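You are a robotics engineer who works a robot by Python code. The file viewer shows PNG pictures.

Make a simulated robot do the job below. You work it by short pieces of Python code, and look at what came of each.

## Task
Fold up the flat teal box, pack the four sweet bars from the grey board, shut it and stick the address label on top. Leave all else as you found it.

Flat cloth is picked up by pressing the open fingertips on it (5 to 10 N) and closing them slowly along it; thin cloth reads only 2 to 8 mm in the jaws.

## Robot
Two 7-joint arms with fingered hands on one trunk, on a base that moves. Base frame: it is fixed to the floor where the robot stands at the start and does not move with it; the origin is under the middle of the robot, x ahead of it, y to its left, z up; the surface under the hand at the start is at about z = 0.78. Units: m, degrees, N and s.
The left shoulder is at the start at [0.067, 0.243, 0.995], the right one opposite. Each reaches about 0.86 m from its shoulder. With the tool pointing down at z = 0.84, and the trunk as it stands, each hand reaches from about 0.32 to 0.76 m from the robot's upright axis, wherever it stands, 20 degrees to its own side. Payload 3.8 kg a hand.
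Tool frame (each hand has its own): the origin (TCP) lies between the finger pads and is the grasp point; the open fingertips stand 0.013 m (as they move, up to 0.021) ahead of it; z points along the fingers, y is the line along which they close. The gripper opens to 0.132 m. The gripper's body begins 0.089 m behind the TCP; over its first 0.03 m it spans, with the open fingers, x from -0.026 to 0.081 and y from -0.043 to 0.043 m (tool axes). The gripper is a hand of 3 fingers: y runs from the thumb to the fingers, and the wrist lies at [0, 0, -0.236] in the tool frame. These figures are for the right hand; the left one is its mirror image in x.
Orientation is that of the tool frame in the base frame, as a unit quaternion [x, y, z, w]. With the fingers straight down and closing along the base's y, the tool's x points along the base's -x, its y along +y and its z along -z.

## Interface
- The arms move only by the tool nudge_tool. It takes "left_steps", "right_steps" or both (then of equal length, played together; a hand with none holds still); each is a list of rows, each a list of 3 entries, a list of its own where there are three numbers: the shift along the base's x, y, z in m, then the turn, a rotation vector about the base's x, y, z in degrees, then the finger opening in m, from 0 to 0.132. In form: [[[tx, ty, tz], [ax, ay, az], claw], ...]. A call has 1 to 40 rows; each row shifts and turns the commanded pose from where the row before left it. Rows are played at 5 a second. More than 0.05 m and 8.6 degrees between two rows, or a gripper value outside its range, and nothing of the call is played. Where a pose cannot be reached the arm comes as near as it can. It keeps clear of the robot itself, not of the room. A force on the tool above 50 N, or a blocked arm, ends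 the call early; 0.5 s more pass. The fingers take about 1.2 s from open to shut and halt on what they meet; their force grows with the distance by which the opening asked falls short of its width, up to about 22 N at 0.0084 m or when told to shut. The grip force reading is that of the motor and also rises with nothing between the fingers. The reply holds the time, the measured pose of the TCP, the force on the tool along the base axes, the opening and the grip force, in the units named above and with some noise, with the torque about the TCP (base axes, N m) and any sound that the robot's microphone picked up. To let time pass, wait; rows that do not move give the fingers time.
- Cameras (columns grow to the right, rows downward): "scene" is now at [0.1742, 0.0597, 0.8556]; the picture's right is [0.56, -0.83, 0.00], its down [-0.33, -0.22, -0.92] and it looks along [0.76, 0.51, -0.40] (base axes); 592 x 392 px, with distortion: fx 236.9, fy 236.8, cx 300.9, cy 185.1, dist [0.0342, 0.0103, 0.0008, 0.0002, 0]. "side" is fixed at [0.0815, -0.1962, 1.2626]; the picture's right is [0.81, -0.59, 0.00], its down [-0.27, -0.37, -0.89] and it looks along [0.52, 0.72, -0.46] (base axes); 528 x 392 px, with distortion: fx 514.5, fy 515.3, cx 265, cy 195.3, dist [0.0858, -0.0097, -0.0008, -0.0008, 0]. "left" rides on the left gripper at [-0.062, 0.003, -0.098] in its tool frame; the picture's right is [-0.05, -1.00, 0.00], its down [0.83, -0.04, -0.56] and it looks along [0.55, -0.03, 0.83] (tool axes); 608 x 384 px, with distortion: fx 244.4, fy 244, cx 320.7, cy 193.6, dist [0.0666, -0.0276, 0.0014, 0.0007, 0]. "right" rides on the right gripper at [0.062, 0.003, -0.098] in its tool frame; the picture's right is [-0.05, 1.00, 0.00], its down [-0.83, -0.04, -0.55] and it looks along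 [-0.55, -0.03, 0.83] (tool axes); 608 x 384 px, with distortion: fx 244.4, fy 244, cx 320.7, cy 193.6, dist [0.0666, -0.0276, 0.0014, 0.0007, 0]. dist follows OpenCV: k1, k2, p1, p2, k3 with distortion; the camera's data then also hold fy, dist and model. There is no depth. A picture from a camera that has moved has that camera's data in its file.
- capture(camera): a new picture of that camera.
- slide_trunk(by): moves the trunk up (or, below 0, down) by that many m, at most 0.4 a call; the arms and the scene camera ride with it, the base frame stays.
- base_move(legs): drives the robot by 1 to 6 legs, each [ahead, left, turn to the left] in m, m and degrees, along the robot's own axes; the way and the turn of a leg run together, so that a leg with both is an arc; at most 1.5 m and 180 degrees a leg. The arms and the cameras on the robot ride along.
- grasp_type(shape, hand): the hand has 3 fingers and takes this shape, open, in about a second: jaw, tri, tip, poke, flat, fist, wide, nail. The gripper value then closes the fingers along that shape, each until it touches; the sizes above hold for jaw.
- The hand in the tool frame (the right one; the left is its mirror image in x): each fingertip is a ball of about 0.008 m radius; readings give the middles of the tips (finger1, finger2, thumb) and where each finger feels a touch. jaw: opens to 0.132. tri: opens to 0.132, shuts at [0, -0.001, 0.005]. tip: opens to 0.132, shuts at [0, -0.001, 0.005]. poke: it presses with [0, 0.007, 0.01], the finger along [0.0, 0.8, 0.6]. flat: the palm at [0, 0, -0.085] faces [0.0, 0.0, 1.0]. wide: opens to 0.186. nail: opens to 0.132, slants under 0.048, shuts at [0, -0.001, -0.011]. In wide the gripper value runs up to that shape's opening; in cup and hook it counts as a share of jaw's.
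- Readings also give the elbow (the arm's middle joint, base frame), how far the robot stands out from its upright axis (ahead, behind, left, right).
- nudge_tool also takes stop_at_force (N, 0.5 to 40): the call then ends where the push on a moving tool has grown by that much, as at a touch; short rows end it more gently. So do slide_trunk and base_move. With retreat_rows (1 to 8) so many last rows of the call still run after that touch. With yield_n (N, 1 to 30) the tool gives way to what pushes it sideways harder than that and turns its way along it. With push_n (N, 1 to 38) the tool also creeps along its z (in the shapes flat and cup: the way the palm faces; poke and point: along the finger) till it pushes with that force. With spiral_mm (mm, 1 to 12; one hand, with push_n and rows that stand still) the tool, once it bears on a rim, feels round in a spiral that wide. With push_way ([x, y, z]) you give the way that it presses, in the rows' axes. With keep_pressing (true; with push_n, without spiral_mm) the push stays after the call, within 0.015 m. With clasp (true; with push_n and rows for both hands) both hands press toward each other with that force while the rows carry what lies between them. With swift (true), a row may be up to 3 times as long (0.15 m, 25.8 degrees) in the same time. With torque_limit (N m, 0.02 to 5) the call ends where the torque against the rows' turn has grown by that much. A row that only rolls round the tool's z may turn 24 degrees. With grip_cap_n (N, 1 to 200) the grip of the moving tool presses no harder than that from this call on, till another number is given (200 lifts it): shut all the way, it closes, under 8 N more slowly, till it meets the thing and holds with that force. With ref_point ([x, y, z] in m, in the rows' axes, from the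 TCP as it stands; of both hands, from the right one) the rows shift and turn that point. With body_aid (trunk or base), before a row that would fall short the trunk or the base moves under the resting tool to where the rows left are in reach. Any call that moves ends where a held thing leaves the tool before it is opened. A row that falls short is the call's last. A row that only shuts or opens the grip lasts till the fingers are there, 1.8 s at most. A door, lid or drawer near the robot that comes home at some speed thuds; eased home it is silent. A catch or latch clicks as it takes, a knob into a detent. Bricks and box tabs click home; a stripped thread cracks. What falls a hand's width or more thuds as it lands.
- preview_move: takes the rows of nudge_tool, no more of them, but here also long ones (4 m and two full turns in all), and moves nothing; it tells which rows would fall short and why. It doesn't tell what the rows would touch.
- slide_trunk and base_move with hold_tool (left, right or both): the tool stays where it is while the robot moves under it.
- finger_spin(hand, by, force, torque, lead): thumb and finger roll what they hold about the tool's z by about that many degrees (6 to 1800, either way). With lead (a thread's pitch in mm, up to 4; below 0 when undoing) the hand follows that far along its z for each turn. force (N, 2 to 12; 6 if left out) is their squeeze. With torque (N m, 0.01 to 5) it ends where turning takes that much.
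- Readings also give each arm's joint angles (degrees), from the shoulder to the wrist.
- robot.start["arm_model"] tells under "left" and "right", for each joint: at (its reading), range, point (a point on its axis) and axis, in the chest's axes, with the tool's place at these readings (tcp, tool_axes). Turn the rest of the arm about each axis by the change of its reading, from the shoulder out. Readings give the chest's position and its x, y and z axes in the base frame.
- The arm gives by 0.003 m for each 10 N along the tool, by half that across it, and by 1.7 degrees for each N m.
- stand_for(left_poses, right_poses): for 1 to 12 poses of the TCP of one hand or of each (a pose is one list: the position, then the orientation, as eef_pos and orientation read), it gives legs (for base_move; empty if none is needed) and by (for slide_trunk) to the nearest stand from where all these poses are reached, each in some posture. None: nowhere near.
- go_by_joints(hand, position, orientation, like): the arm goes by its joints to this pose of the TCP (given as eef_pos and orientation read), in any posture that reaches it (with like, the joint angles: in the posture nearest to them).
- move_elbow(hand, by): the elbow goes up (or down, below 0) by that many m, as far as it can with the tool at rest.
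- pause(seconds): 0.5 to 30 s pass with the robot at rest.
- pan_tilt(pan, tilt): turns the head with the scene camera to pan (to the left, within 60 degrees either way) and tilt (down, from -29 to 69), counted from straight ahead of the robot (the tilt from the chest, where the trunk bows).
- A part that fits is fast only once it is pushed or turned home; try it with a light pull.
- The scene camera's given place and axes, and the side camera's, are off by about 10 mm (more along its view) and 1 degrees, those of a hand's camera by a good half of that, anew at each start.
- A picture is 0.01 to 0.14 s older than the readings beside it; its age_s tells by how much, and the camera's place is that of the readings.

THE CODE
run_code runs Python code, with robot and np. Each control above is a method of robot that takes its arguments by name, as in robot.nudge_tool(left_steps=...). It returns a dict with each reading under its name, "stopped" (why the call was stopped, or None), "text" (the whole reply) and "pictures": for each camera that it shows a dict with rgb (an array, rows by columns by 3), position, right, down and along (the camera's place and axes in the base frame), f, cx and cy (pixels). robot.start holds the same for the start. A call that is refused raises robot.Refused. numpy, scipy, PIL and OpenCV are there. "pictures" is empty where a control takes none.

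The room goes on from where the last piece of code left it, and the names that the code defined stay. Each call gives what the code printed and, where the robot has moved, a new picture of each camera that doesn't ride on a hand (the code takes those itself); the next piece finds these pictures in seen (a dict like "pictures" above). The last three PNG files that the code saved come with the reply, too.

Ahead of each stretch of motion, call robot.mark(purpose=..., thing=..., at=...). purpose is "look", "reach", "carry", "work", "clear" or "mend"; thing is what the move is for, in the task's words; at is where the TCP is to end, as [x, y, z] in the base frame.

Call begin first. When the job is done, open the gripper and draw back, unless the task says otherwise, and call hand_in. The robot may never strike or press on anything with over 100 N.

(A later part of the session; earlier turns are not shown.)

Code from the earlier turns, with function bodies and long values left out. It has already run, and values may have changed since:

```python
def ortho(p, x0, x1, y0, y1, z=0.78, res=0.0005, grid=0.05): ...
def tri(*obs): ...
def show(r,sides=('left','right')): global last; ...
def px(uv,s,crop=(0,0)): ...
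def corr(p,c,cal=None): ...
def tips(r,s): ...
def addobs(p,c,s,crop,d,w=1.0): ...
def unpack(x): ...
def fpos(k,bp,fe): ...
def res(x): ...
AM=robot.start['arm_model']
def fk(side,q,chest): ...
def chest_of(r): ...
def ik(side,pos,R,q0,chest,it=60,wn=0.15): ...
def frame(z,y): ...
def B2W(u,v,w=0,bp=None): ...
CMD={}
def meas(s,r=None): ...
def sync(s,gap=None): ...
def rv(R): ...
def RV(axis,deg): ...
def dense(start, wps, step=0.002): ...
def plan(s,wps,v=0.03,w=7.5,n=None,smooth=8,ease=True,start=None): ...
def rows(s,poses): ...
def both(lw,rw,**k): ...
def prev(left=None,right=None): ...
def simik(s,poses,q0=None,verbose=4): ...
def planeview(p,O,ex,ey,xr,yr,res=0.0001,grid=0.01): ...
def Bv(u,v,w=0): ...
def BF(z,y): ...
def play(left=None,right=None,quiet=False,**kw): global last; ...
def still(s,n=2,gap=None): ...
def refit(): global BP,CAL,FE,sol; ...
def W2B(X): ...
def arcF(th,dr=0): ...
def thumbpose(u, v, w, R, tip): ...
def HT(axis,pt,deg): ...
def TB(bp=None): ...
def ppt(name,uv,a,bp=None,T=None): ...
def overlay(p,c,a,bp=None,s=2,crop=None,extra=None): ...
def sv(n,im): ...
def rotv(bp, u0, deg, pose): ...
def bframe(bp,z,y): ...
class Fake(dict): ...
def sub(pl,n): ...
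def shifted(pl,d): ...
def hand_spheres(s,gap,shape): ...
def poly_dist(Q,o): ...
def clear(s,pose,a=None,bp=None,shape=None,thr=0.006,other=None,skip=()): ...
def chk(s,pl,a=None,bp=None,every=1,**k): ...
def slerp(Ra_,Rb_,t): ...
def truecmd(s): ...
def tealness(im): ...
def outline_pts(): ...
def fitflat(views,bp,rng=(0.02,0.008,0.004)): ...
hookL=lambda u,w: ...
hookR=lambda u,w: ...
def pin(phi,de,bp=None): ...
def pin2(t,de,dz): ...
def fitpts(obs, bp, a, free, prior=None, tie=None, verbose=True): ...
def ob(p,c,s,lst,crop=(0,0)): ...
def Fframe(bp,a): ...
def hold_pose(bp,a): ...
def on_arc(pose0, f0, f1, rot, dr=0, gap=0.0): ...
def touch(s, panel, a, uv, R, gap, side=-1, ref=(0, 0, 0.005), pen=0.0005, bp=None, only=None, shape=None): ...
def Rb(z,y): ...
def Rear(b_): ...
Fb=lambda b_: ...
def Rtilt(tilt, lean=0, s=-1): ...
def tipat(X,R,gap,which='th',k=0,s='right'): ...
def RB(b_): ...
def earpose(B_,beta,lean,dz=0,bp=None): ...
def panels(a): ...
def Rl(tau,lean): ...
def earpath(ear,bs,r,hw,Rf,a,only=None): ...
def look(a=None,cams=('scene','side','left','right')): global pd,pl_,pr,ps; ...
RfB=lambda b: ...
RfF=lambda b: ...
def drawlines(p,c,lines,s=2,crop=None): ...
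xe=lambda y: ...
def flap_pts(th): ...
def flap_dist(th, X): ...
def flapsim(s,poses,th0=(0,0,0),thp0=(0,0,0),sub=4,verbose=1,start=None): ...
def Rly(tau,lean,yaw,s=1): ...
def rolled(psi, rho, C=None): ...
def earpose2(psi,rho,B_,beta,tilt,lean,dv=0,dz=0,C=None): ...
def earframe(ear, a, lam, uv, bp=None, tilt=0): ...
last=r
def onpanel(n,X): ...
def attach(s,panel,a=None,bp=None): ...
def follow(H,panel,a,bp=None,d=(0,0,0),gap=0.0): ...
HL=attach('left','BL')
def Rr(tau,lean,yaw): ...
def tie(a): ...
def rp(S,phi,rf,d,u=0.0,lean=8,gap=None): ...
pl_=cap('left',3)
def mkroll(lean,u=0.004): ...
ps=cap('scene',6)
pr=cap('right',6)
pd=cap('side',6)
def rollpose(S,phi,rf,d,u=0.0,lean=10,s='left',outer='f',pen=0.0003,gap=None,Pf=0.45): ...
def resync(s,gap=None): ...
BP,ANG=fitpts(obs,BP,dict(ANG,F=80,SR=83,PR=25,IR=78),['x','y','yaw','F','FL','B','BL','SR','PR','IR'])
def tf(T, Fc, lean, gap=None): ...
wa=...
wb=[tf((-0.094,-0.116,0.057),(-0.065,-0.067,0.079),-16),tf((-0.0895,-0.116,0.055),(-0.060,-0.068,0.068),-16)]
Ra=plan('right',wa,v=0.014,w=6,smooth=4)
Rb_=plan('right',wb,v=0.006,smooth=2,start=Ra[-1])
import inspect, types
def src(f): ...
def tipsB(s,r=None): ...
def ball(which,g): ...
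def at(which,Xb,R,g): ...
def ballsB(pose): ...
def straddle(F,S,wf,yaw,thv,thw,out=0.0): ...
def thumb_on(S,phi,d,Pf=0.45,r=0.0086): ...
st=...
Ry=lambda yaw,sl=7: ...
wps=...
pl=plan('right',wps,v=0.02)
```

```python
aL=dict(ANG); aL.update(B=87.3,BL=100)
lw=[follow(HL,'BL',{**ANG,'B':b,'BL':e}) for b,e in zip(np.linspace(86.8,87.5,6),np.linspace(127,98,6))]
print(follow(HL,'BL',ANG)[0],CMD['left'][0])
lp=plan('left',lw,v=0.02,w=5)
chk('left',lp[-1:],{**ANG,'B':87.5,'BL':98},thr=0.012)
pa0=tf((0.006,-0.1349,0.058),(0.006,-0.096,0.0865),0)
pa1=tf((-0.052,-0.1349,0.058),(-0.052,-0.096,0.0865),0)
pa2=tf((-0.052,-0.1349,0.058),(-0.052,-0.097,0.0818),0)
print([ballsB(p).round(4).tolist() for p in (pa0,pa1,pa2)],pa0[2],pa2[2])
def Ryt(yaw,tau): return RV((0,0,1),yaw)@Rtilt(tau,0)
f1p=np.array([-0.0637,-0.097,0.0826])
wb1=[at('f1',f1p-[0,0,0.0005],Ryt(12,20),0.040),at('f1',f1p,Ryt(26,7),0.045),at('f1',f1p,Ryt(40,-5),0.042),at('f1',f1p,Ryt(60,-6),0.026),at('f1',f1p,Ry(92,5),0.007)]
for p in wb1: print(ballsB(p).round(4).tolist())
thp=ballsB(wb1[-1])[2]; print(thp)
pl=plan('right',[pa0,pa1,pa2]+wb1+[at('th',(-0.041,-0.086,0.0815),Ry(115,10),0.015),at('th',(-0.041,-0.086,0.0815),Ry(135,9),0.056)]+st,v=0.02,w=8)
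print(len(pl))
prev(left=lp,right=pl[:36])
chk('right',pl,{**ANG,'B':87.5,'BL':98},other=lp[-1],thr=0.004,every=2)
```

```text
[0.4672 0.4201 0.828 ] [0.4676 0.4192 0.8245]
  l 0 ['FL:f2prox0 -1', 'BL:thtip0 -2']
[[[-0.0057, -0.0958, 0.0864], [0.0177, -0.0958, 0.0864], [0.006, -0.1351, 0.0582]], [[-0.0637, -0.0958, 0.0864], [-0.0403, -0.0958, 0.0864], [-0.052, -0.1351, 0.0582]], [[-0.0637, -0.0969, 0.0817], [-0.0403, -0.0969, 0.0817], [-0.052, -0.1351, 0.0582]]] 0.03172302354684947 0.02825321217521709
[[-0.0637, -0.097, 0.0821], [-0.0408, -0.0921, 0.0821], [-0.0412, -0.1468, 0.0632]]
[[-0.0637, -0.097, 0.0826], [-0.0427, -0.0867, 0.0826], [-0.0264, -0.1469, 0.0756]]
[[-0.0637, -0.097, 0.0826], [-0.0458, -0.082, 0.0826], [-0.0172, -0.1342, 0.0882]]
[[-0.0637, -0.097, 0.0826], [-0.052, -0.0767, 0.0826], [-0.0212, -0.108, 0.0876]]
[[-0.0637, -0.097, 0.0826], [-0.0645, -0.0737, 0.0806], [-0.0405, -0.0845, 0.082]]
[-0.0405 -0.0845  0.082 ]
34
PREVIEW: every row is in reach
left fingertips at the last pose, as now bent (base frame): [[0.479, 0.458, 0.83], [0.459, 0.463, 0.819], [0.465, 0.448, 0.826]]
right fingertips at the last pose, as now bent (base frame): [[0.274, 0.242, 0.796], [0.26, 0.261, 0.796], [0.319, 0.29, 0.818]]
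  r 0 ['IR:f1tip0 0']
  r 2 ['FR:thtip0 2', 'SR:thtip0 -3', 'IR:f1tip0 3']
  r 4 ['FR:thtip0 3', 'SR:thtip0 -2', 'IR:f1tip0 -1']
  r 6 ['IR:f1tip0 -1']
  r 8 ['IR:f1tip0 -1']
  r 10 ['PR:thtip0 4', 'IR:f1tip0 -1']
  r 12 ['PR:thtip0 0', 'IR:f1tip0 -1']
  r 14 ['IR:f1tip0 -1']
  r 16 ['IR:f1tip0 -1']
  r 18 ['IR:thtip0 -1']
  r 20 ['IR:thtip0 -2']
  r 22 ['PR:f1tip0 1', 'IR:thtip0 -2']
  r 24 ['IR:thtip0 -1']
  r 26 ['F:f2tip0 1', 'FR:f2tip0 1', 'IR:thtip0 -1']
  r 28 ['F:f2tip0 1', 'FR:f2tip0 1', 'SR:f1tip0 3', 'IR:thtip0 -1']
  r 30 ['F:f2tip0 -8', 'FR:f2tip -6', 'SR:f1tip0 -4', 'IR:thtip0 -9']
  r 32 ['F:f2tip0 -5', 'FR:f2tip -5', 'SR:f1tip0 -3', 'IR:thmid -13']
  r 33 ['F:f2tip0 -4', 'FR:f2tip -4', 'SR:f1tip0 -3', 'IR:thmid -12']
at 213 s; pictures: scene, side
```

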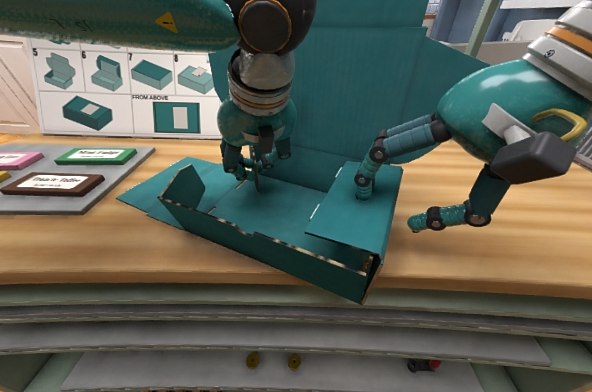

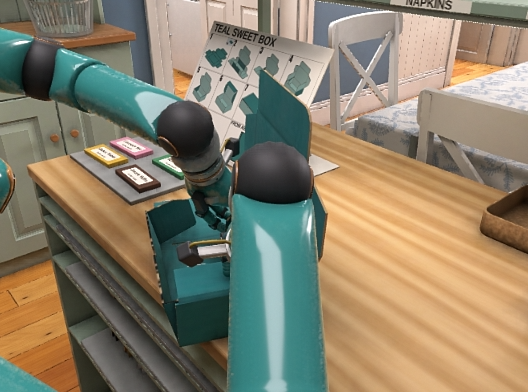

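```python
lw=[follow(HL,'BL',{**ANG,'B':b,'BL':e},d=(0.0004,-0.0009,-0.0035)) for b,e in zip(np.linspace(86.7,87.2,5),np.linspace(127,107,5))]
lp=plan('left',lw,v=0.02,w=5)
chk('left',lp[-1:],{**ANG,'B':87.2,'BL':107},thr=0.012)
chk('right',pl,None,other=lp[-1],thr=0.03,every=2)
rp_=plan('right',[pa0],v=0.012)+plan('right',[pa1],v=0.015,start=pa0)+plan('right',[pa2],v=0.01,start=pa1)
print(len(lp),len(rp_))
lp=plan('left',lw,v=0.02,w=5,n=len(rp_))
robot.mark(purpose='mend',thing='teal box, right side wall',at=[float(x) for x in pa2[0]])
r=play(left=lp+[lp[-1]]*2,right=rp_+[rp_[-1]]*2)
print(tipsB('right'))
ANG['BL']=107
look(ANG)
```

```text
l 0 ['FL:f2prox0 3', 'BL:f1tip0 -2']
  r 33 ['table:thtip0 25']
7 9
t 215.8 stopped None
left pos [0.4636, 0.4441, 0.8271] q [0.025, 0.966, 0.002, 0.256] F [0.0, 1.2, 3.4] gap 0.0 grip 22.1 wide J [71.6, 50.5, -73.8, 112.0, -139.0, 75.6, -10.1]
right pos [0.3134, 0.262, 0.8576] q [0.164, 0.947, 0.274, 0.045] F [2.2, -1.3, 5.6] gap 0.0307 grip 5.2 jaw J [30.9, 30.4, -25.6, 129.9, -128.6, 93.4, 169.8]
  >> left_mean force: [-0.59, 0.02, 3.47]
  >> left_touch: [[-0.0109, 0.0017, 0.0053], [0.012, 0.0022, 0.005], [-0.0005, 0.0, 0.0026]]
  >> right_mean force: [2.17, -0.77, 5.3]
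  >> right_touch: [[0.0117, 0.0232, 0.0139], [-0.0112, 0.023, 0.0141], -]
  >> left joints allow a turn about the tool's z of: [220.0, -220.0]
  >> right joints allow a turn about the tool's z of: [20.0, -360.0]
  >> stops so far: 1
[[-0.0636 -0.0954  0.0836]
 [-0.0396 -0.0956  0.0847]
 [-0.0512 -0.1334  0.0633]]
at 216 s; pictures: scene, side, a.png, c.png, b.png
```

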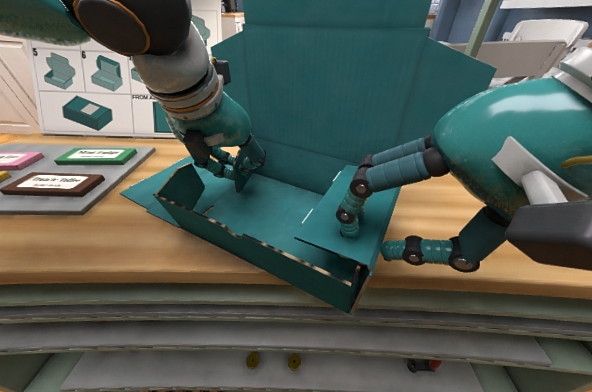

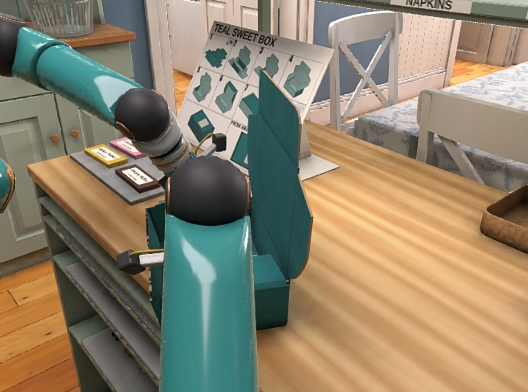

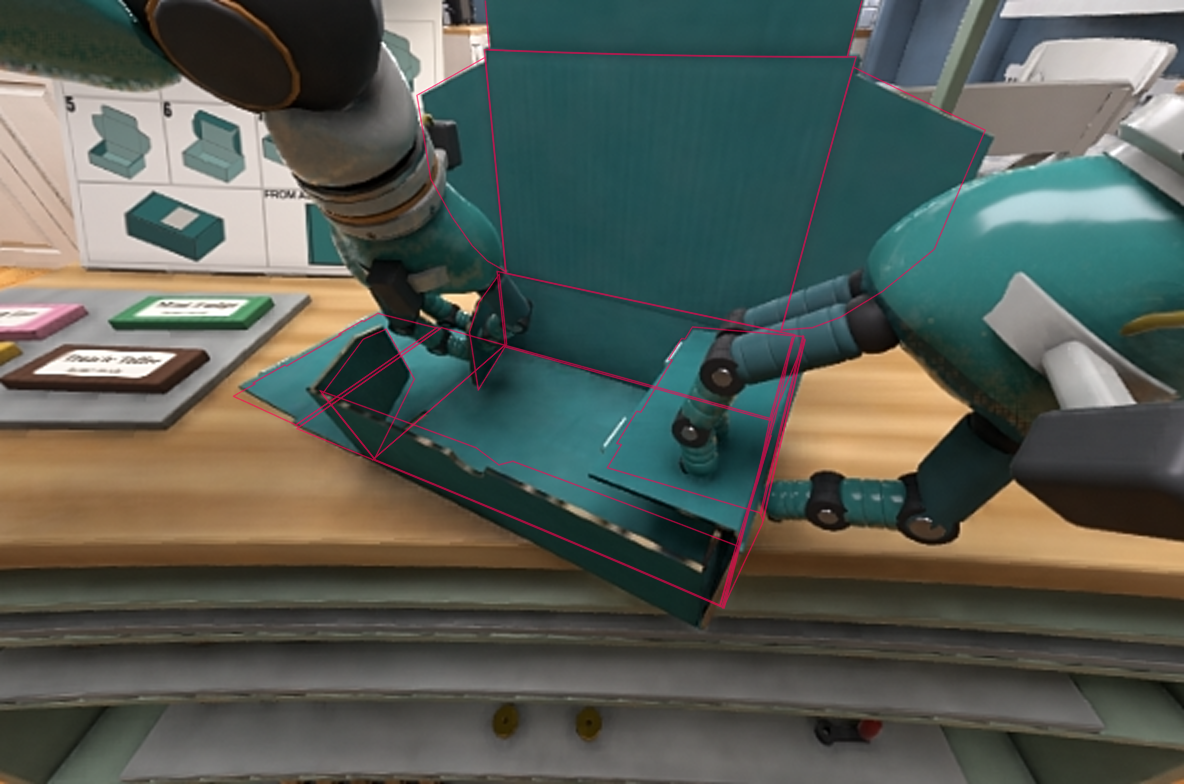

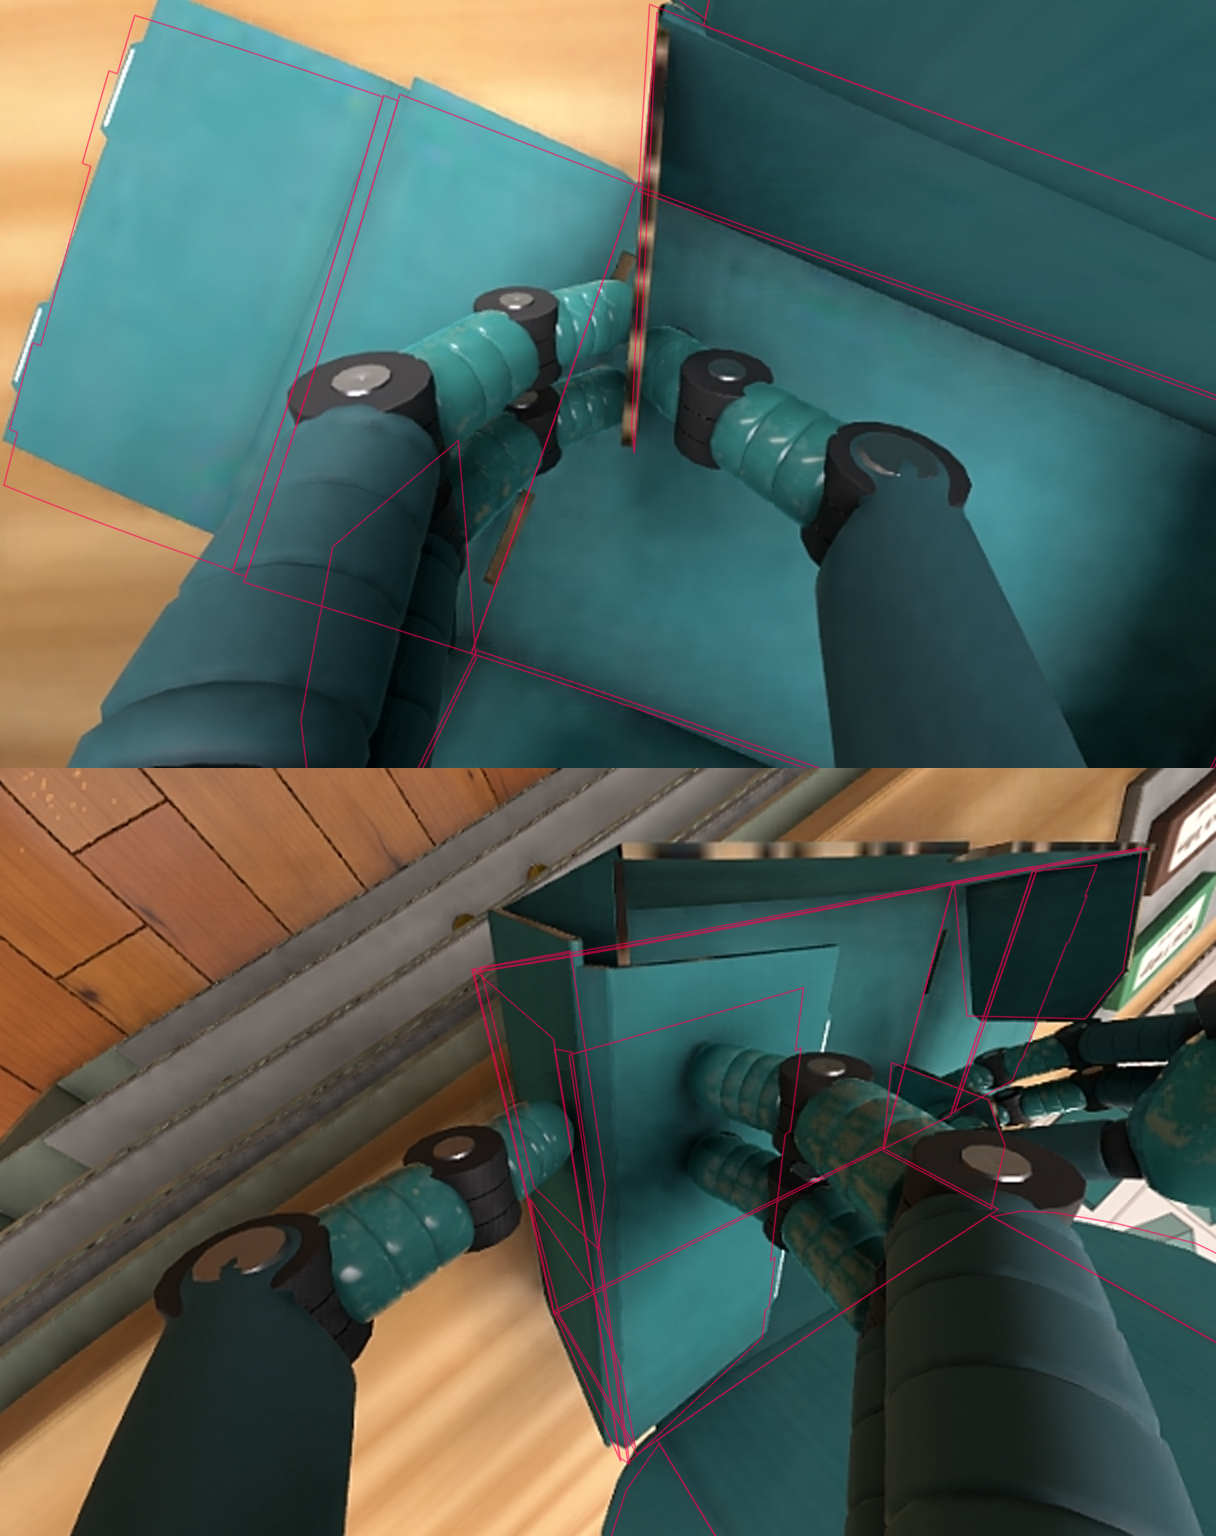

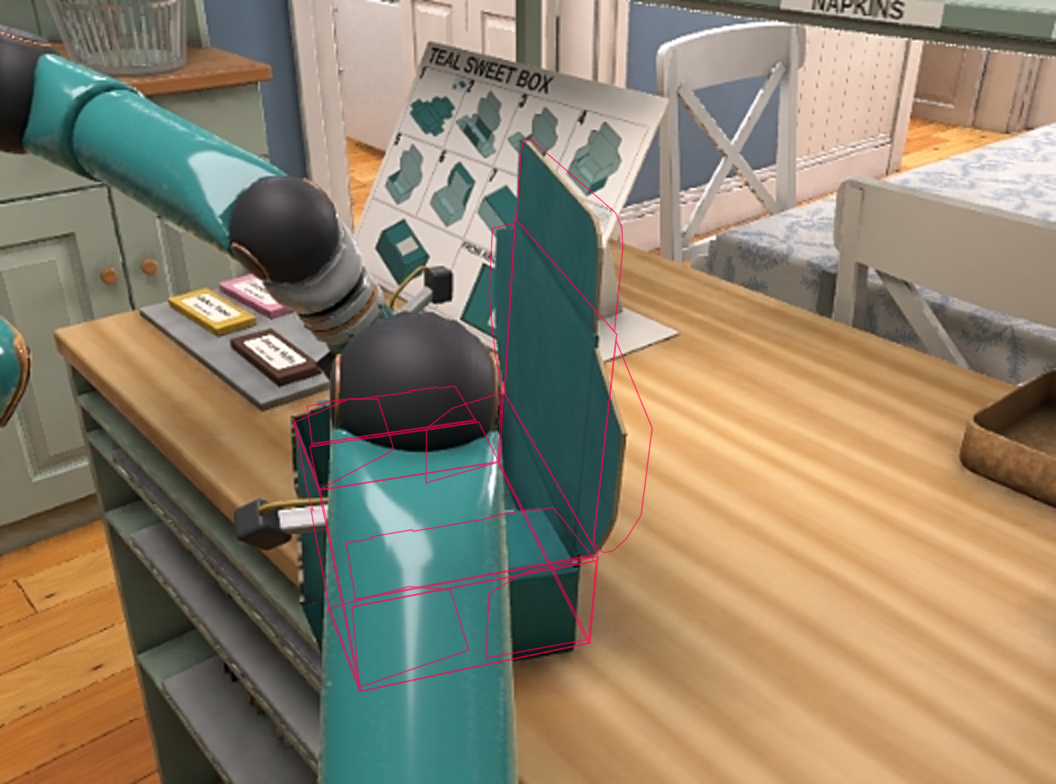

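```python
T_,O_=panels(ANG); print({k:np.round(O_[k],4).tolist() for k in ('F','FR','IR','Lid','DR','T')})
obs=ob(ps,'scene',2,[('bot',(-0.079,-0.1222),(704,629)),('F',(-0.1535,0.119),(306,389)),('IL',(-0.0735,0.2744),(239,386)),('IR',(-0.0735,-0.2744),(588,475)),('F',(-0.1535,-0.119),(706,571)),('Lid',(0.307,0.112),(488,50))])
obs+=ob(pl_,'left',2,[('IL',(-0.0735,0.2744),(4,440)),('SL',(0.079,0.1965),(416,77)),('bot',(0.079,0.1222),(641,183))])
obs+=ob(pr,'right',2,[('bot',(-0.079,-0.1222),(490,142)),('SR',(-0.079,-0.1965),(574,172)),('IR',(-0.0735,-0.2744),(838,177)),('F',(-0.1535,-0.119),(622,78))])
bp,aa=fitpts(obs,BP,ANG,['x','y','yaw','F','B','SR','IR'])
sv('a.png',overlay(ps,'scene',aa,bp,s=2)); sv('c.png',np.vstack([overlay(pl_,'left',aa,bp,s=2),overlay(pr,'right',aa,bp,s=2)])); sv('b.png',overlay(pd,'side',aa,bp,s=2))
```

```text
{'F': [[-0.079, -0.121], [-0.079, 0.121], [-0.1527, 0.121], [-0.1527, 0.011], [-0.143, 0.0], [-0.1527, -0.011], [-0.1527, -0.121]], 'FR': [[-0.0815, -0.121], [-0.0815, -0.1953], [-0.1347, -0.1953], [-0.1474, -0.1712], [-0.1507, -0.121]], 'IR': [[-0.0765, -0.2008], [0.0765, -0.2008], [0.0735, -0.2744], [0.056, -0.2744], [0.056, -0.277], [0.028, -0.277], [0.028, -0.2744], [-0.028, -0.2744], [-0.028, -0.277], [-0.056, -0.277], [-0.056, -0.2744], [-0.0735, -0.2744]], 'Lid': [[0.1535, -0.112], [0.1535, 0.112], [0.3071, 0.112], [0.3071, -0.112]], 'DR': [[0.155, -0.112], [0.161, -0.13], [0.172, -0.144], [0.193, -0.161], [0.2209, -0.177], [0.2782, -0.1762], [0.303, -0.112]], 'T': [[0.3071, -0.108], [0.3071, 0.108], [0.358, 0.107], [0.37, 0.102], [0.375, 0.09], [0.375, -0.09], [0.37, -0.102], [0.358, -0.107]]}
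bp [ 0.3965  0.3612  0.782  -0.4136] yaw -23.70 {'F': 77.8, 'B': 86.7, 'Lid': -0.5, 'FR': 88.0, 'FL': 70.9, 'BR': 88.0, 'BL': 107.0, 'SR': 83.8, 'SL': 0.2, 'PR': 30.8, 'IR': 70.0}
 resid [2.6 2.5 1.4 1.6 3.8 0.3 6.9 0.8 1.7 1.1 2.3 1.6 1.2]
at 216 s; pictures: a.png, c.png, b.png
```

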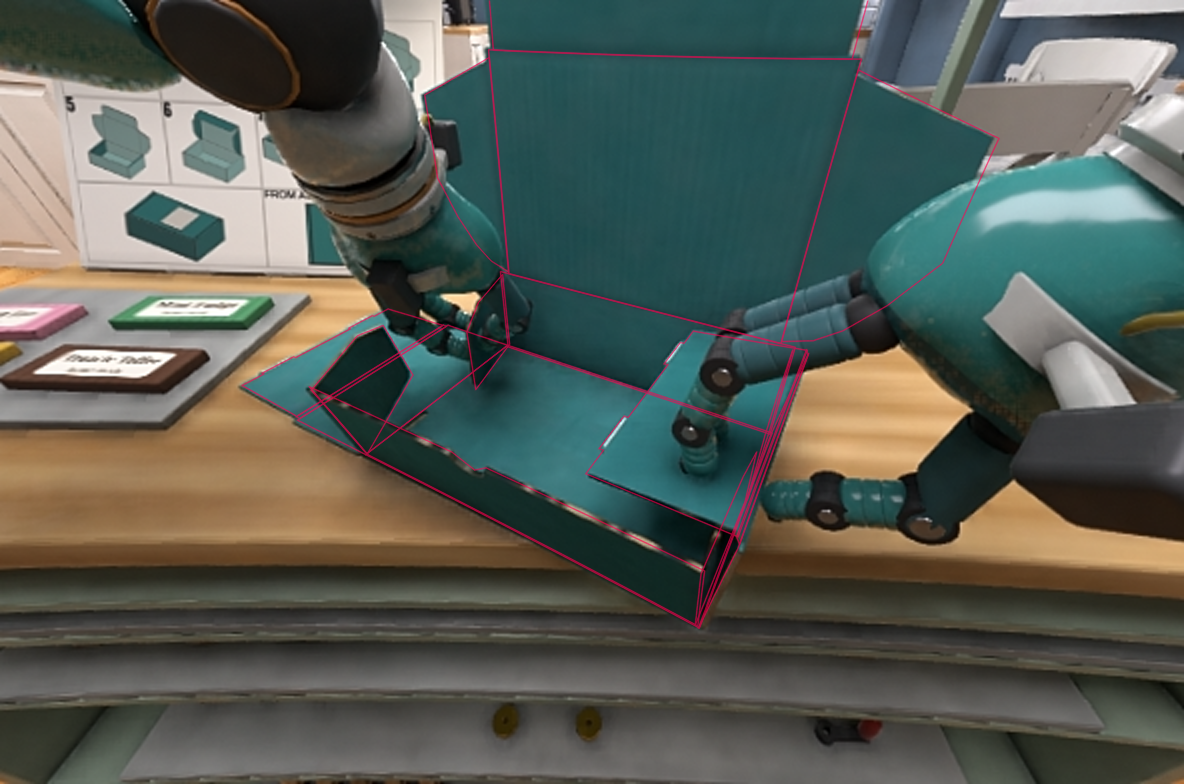

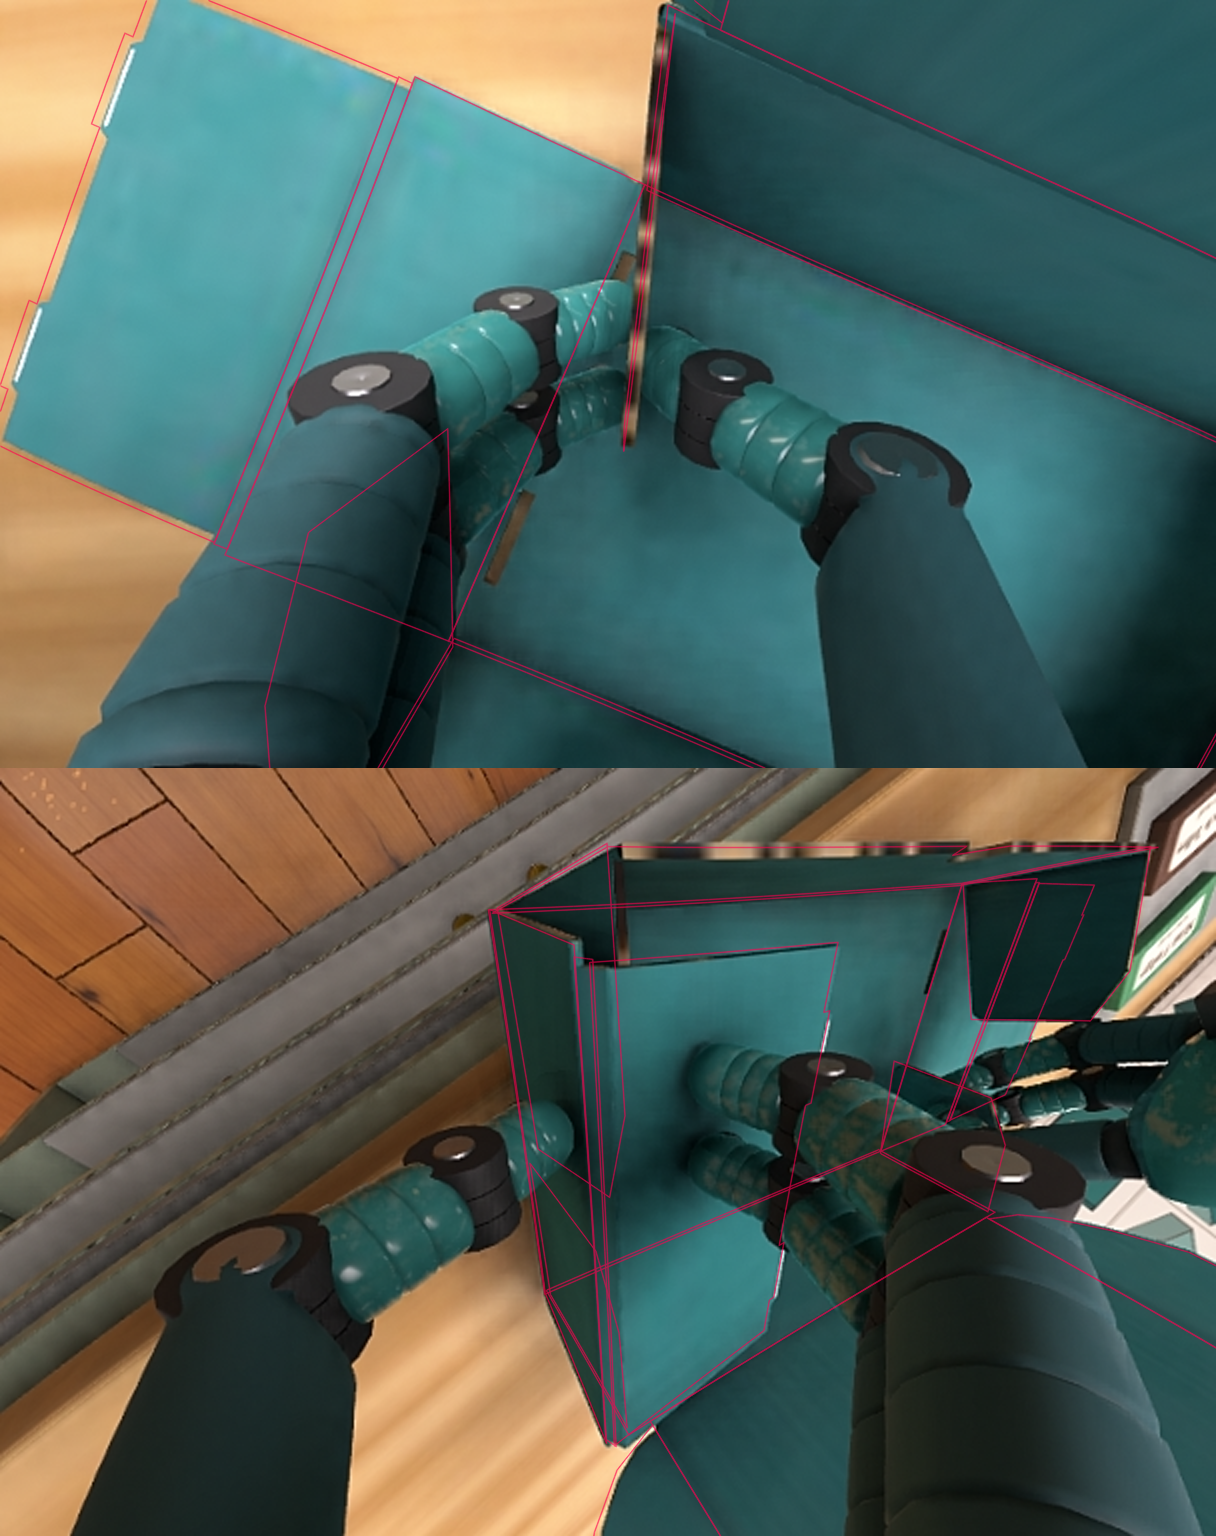

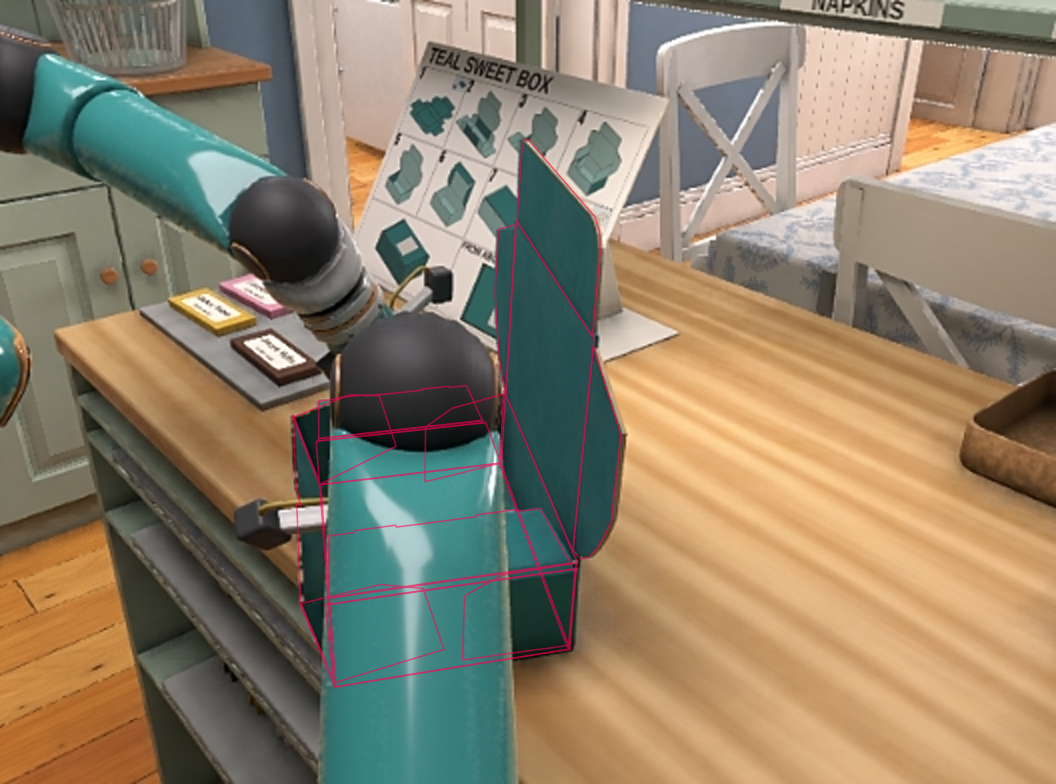

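```python
BP=bp.copy(); ANG.update(aa)
print(tipsB('right'),ballsB(CMD['right']))
tb=tipsB('right'); f1p=np.array([tb[0,0],tb[0,1],0.0828])
wb1=[at('f1',f1p+[0,-0.0005,-0.0005],Ryt(14,22),0.044),at('f1',f1p,Ryt(26,8),0.054),at('f1',f1p,Ryt(38,-4.5),0.052),at('f1',f1p,Ryt(60,-6),0.030),at('f1',f1p,Ry(92,2),0.010),at('f1',f1p,Ry(124,4),0.003)]
for p in wb1: print(ballsB(p).round(4).tolist())
pl=plan('right',wb1,v=0.02,w=8,smooth=0)
print(len(pl)); prev(right=pl)
chk('right',pl,ANG,other=CMD['left'],thr=0.004,every=1)
_=simik('right',pl,verbose=3)
```

```text
[[-0.0498 -0.1022  0.0836]
 [-0.0259 -0.1007  0.0847]
 [-0.0349 -0.1392  0.0633]] [[-0.0498 -0.1036  0.0817]
 [-0.0265 -0.102   0.0817]
 [-0.0356 -0.141   0.0582]]
[[-0.0498, -0.1027, 0.0823], [-0.0271, -0.097, 0.0823], [-0.0248, -0.1545, 0.0601]]
[[-0.0498, -0.1022, 0.0828], [-0.0288, -0.0919, 0.0828], [-0.0086, -0.1599, 0.0735]]
[[-0.0498, -0.1022, 0.0828], [-0.0314, -0.0878, 0.0828], [0.0015, -0.1488, 0.0887]]
[[-0.0498, -0.1022, 0.0828], [-0.0381, -0.0819, 0.0828], [-0.0039, -0.1152, 0.0882]]
[[-0.0498, -0.1022, 0.0828], [-0.0506, -0.0788, 0.082], [-0.0236, -0.0895, 0.0829]]
[[-0.0498, -0.1022, 0.0828], [-0.0629, -0.0828, 0.0814], [-0.0401, -0.0815, 0.0819]]
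19
PREVIEW: every row is in reach
right fingertips at the last pose, as now bent (base frame): [[0.296, 0.285, 0.865], [0.291, 0.309, 0.863], [0.336, 0.305, 0.865]]
  r 0 ['IR:f1tip0 -3']
  r 1 ['IR:f1tip0 -3']
  r 2 ['IR:f1tip0 -2']
  r 3 ['IR:f1tip0 -2']
  r 4 ['IR:f1tip0 -2']
  r 5 ['IR:f1tip0 -2']
  r 6 ['IR:f1tip0 -2']
  r 7 ['IR:f1tip0 -2']
  r 8 ['PR:thtip0 1', 'IR:f1tip0 -2']
  r 9 ['IR:f1tip0 -2']
  r 10 ['IR:f1tip0 -2']
  r 11 ['IR:f1tip0 -2']
  r 12 ['IR:f1tip0 -2']
  r 13 ['IR:thtip0 -2']
  r 14 ['IR:thtip0 -2']
  r 15 ['IR:thtip0 -2']
  r 16 ['IR:thtip0 -3']
  r 17 ['IR:thtip0 -3']
  r 18 ['IR:thtip0 -3']
r 0 [0.314 0.261 0.856] [  33.   30.  -26.  129. -128.   97.  168.] 0.0 0.0 elb [ 0.13 -0.06  0.91] wr [0.28 0.15 1.06]
r 3 [0.321 0.254 0.862] [  48.   30.  -35.  120. -121.  109.  163.] 0.0 0.0 elb [ 0.2  -0.04  0.95] wr [0.32 0.2  1.09]
r 6 [0.329 0.258 0.872] [  65.   30.  -51.  113. -117.  114.  159.] 0.0 0.0 elb [ 0.26 -0.01  1.02] wr [0.33 0.27 1.11]
r 9 [0.333 0.276 0.872] [  74.   32.  -61.  112. -113.  106.  142.] 0.0 0.0 elb [0.29 0.   1.06] wr [0.32 0.3  1.11]
r 12 [0.328 0.289 0.87 ] [  79.   33.  -66.  110. -106.   98.  121.] 0.0 0.0 elb [0.3  0.   1.08] wr [0.33 0.3  1.11]
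r 15 [0.323 0.297 0.869] [  83.   33.  -71.  108. -102.   94.   99.] 0.0 0.0 elb [0.3  0.01 1.1 ] wr [0.33 0.31 1.1 ]
r 18 [0.318 0.301 0.868] [ 87.  33. -75. 108. -99.  91.  82.] 0.0 0.0 elb [0.31 0.02 1.12] wr [0.32 0.32 1.1 ]
at 216 s; pictures: scene, side
```

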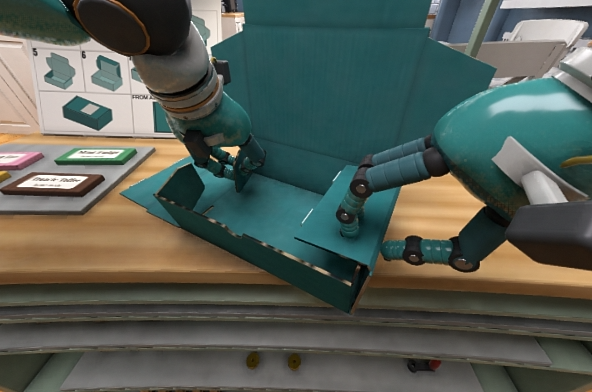

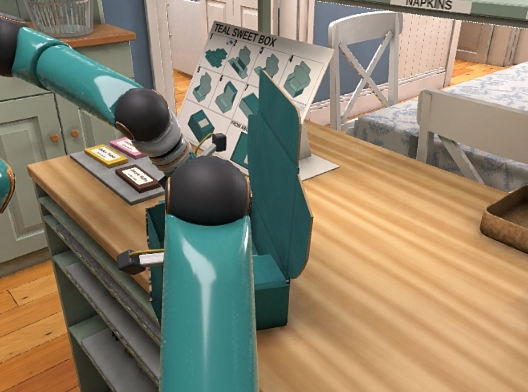

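```python
wb1=[at('f1',f1p+[0,-0.0005,-0.0005],Ryt(14,22),0.042),at('f1',f1p,Ryt(26,8),0.050),at('f1',f1p,Ryt(38,-4.5),0.050),at('f1',f1p,Ryt(52,-8),0.040),at('f1',f1p,Ryt(66,-6),0.027),at('f1',f1p,Ry(92,2),0.012),at('f1',f1p,Ry(122,3),0.004)]
pl=plan('right',wb1,v=0.02,w=7,smooth=0)
print(len(pl))
robot.mark(purpose='mend',thing='teal box, right side wall',at=[float(x) for x in pl[-1][0]])
r=play(right=pl+[pl[-1]]*2)
print(tipsB('right'))
look(ANG)
```

```text
21
t 220.7 stopped stopped in row 22 (right hand): the held thing left the tool; the commanded pose is now the measured one
right pos [0.319, 0.3007, 0.8695] q [0.75, -0.661, 0.014, 0.024] F [2.0, -0.3, 3.8] gap 0.0028 grip 0.0 jaw J [84.9, 32.6, -72.7, 108.8, -101.3, 93.1, 85.6]
  >> left_touch: [[-0.011, 0.0018, 0.0052], [0.0124, 0.0034, 0.0055], [0.0001, -0.0015, 0.0029]]
  >> right_touch: [[0.0155, 0.0051, 0.0131], -, -]
  >> right joints allow a turn about the tool's z of: [90.0, -260.0]
  >> stops so far: 1
  >> stopped in row 22 (right hand): the held thing left the tool; the commanded pose is now the measured one
[[-0.0469 -0.1007  0.0829]
 [-0.0608 -0.0811  0.0821]
 [-0.0367 -0.0811  0.0834]]
at 221 s; pictures: scene, side, a.png, c.png, b.png
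```

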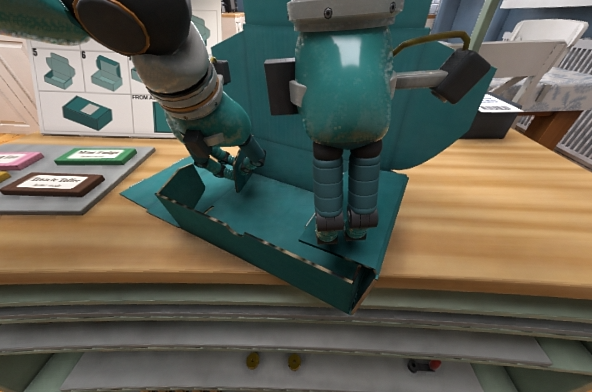

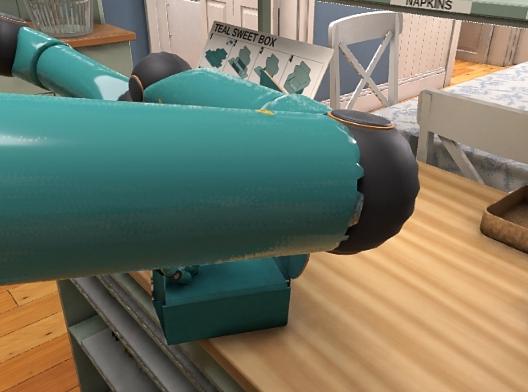

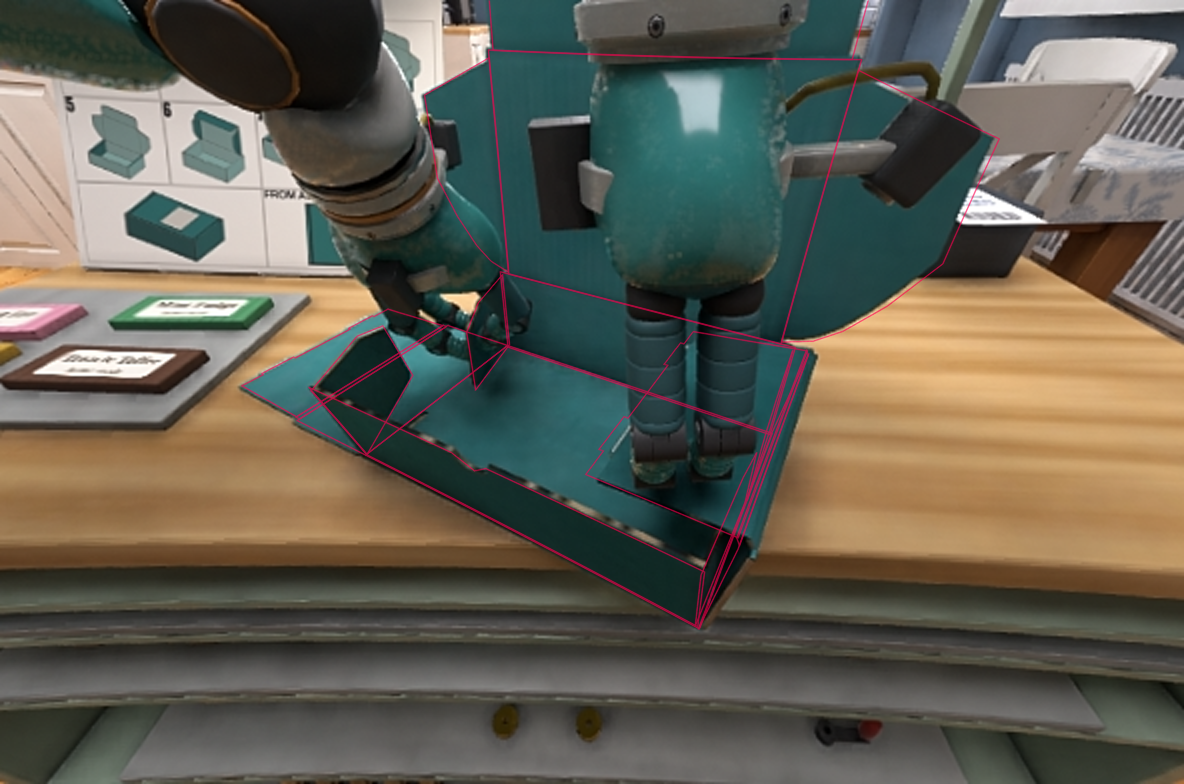

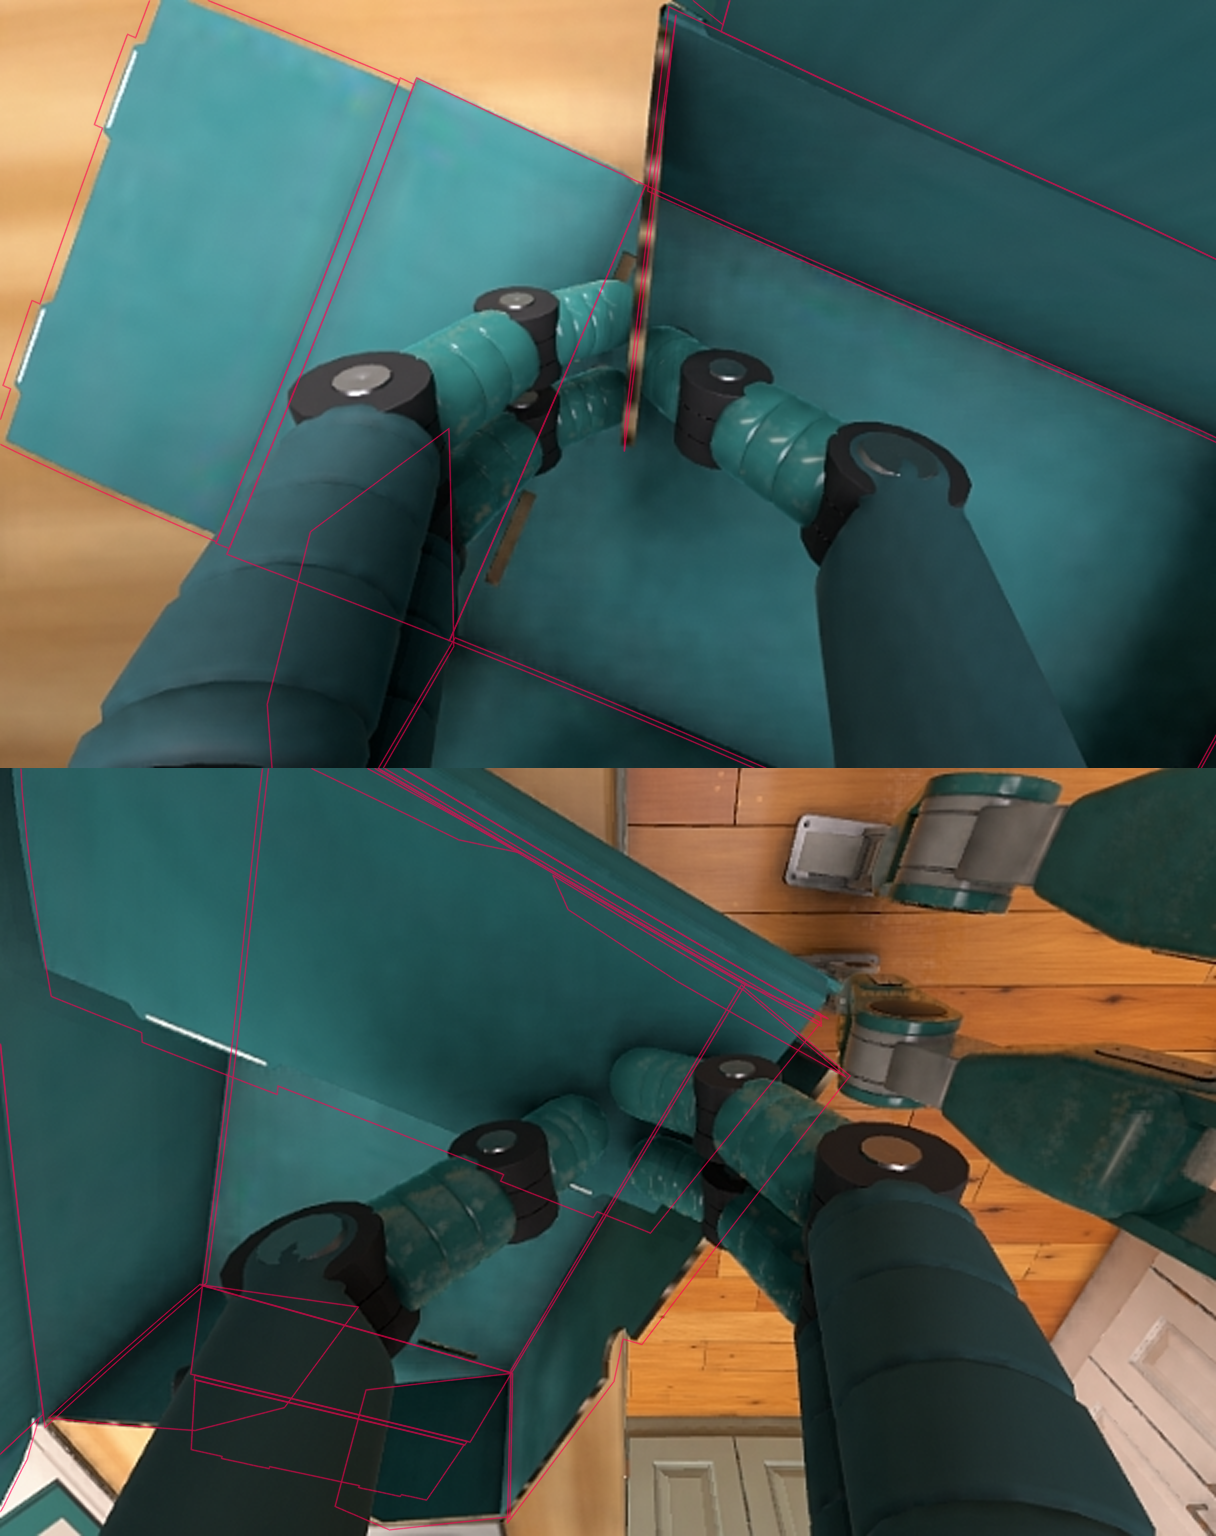

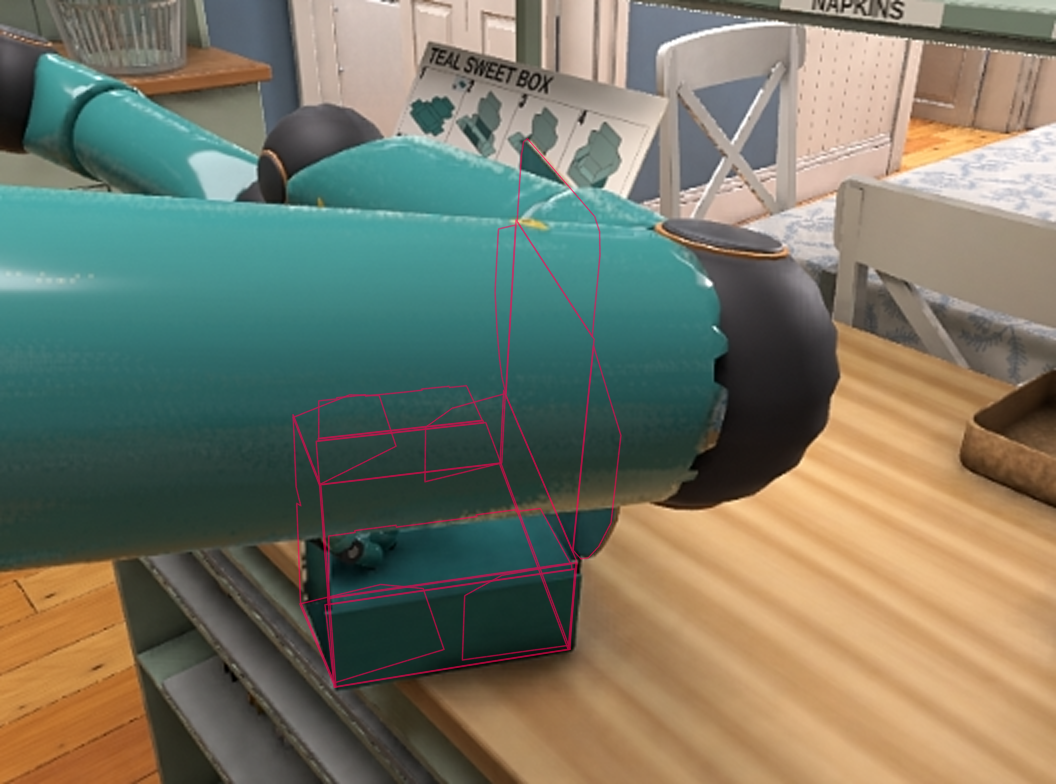

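```python
obs=ob(ps,'scene',2,[('bot',(-0.079,-0.1222),(704,629)),('IR',(-0.0735,-0.2744),(598,482)),('SR',(-0.079,-0.1965),(751,560)),('F',(-0.1527,-0.121),(706,571))])
obs+=ob(pr,'right',2,[('IR',(0.0735,-0.2744),(46,201)),('IR',(0.056,-0.2744),(130,236))])
bp,aa=fitpts(obs,BP,ANG,['F','SR','IR'])
sv('a.png',overlay(ps,'scene',aa,bp,s=6,crop=(280,190,420,330))); sv('c.png',overlay(pr,'right',aa,bp,s=3,crop=(200,0,608,300))); sv('b.png',overlay(pd,'side',aa,bp,s=5,crop=(130,240,310,360)))
resync('right',0.004); print(ballsB(CMD['right']))
```

```text
bp [ 0.3965  0.3612  0.782  -0.4136] yaw -23.70 {'F': 78.1, 'B': 86.7, 'Lid': -0.5, 'FR': 88.0, 'FL': 70.9, 'BR': 88.0, 'BL': 107.0, 'SR': 78.6, 'SL': 0.2, 'PR': 30.8, 'IR': 73.7}
 resid [2.5 2.  1.9 0.8 0.9 4. ]
[[-0.0499 -0.1024  0.0835]
 [-0.0619 -0.0824  0.0822]
 [-0.0383 -0.0818  0.083 ]]
at 221 s; pictures: scene, side, a.png, c.png, b.png
```

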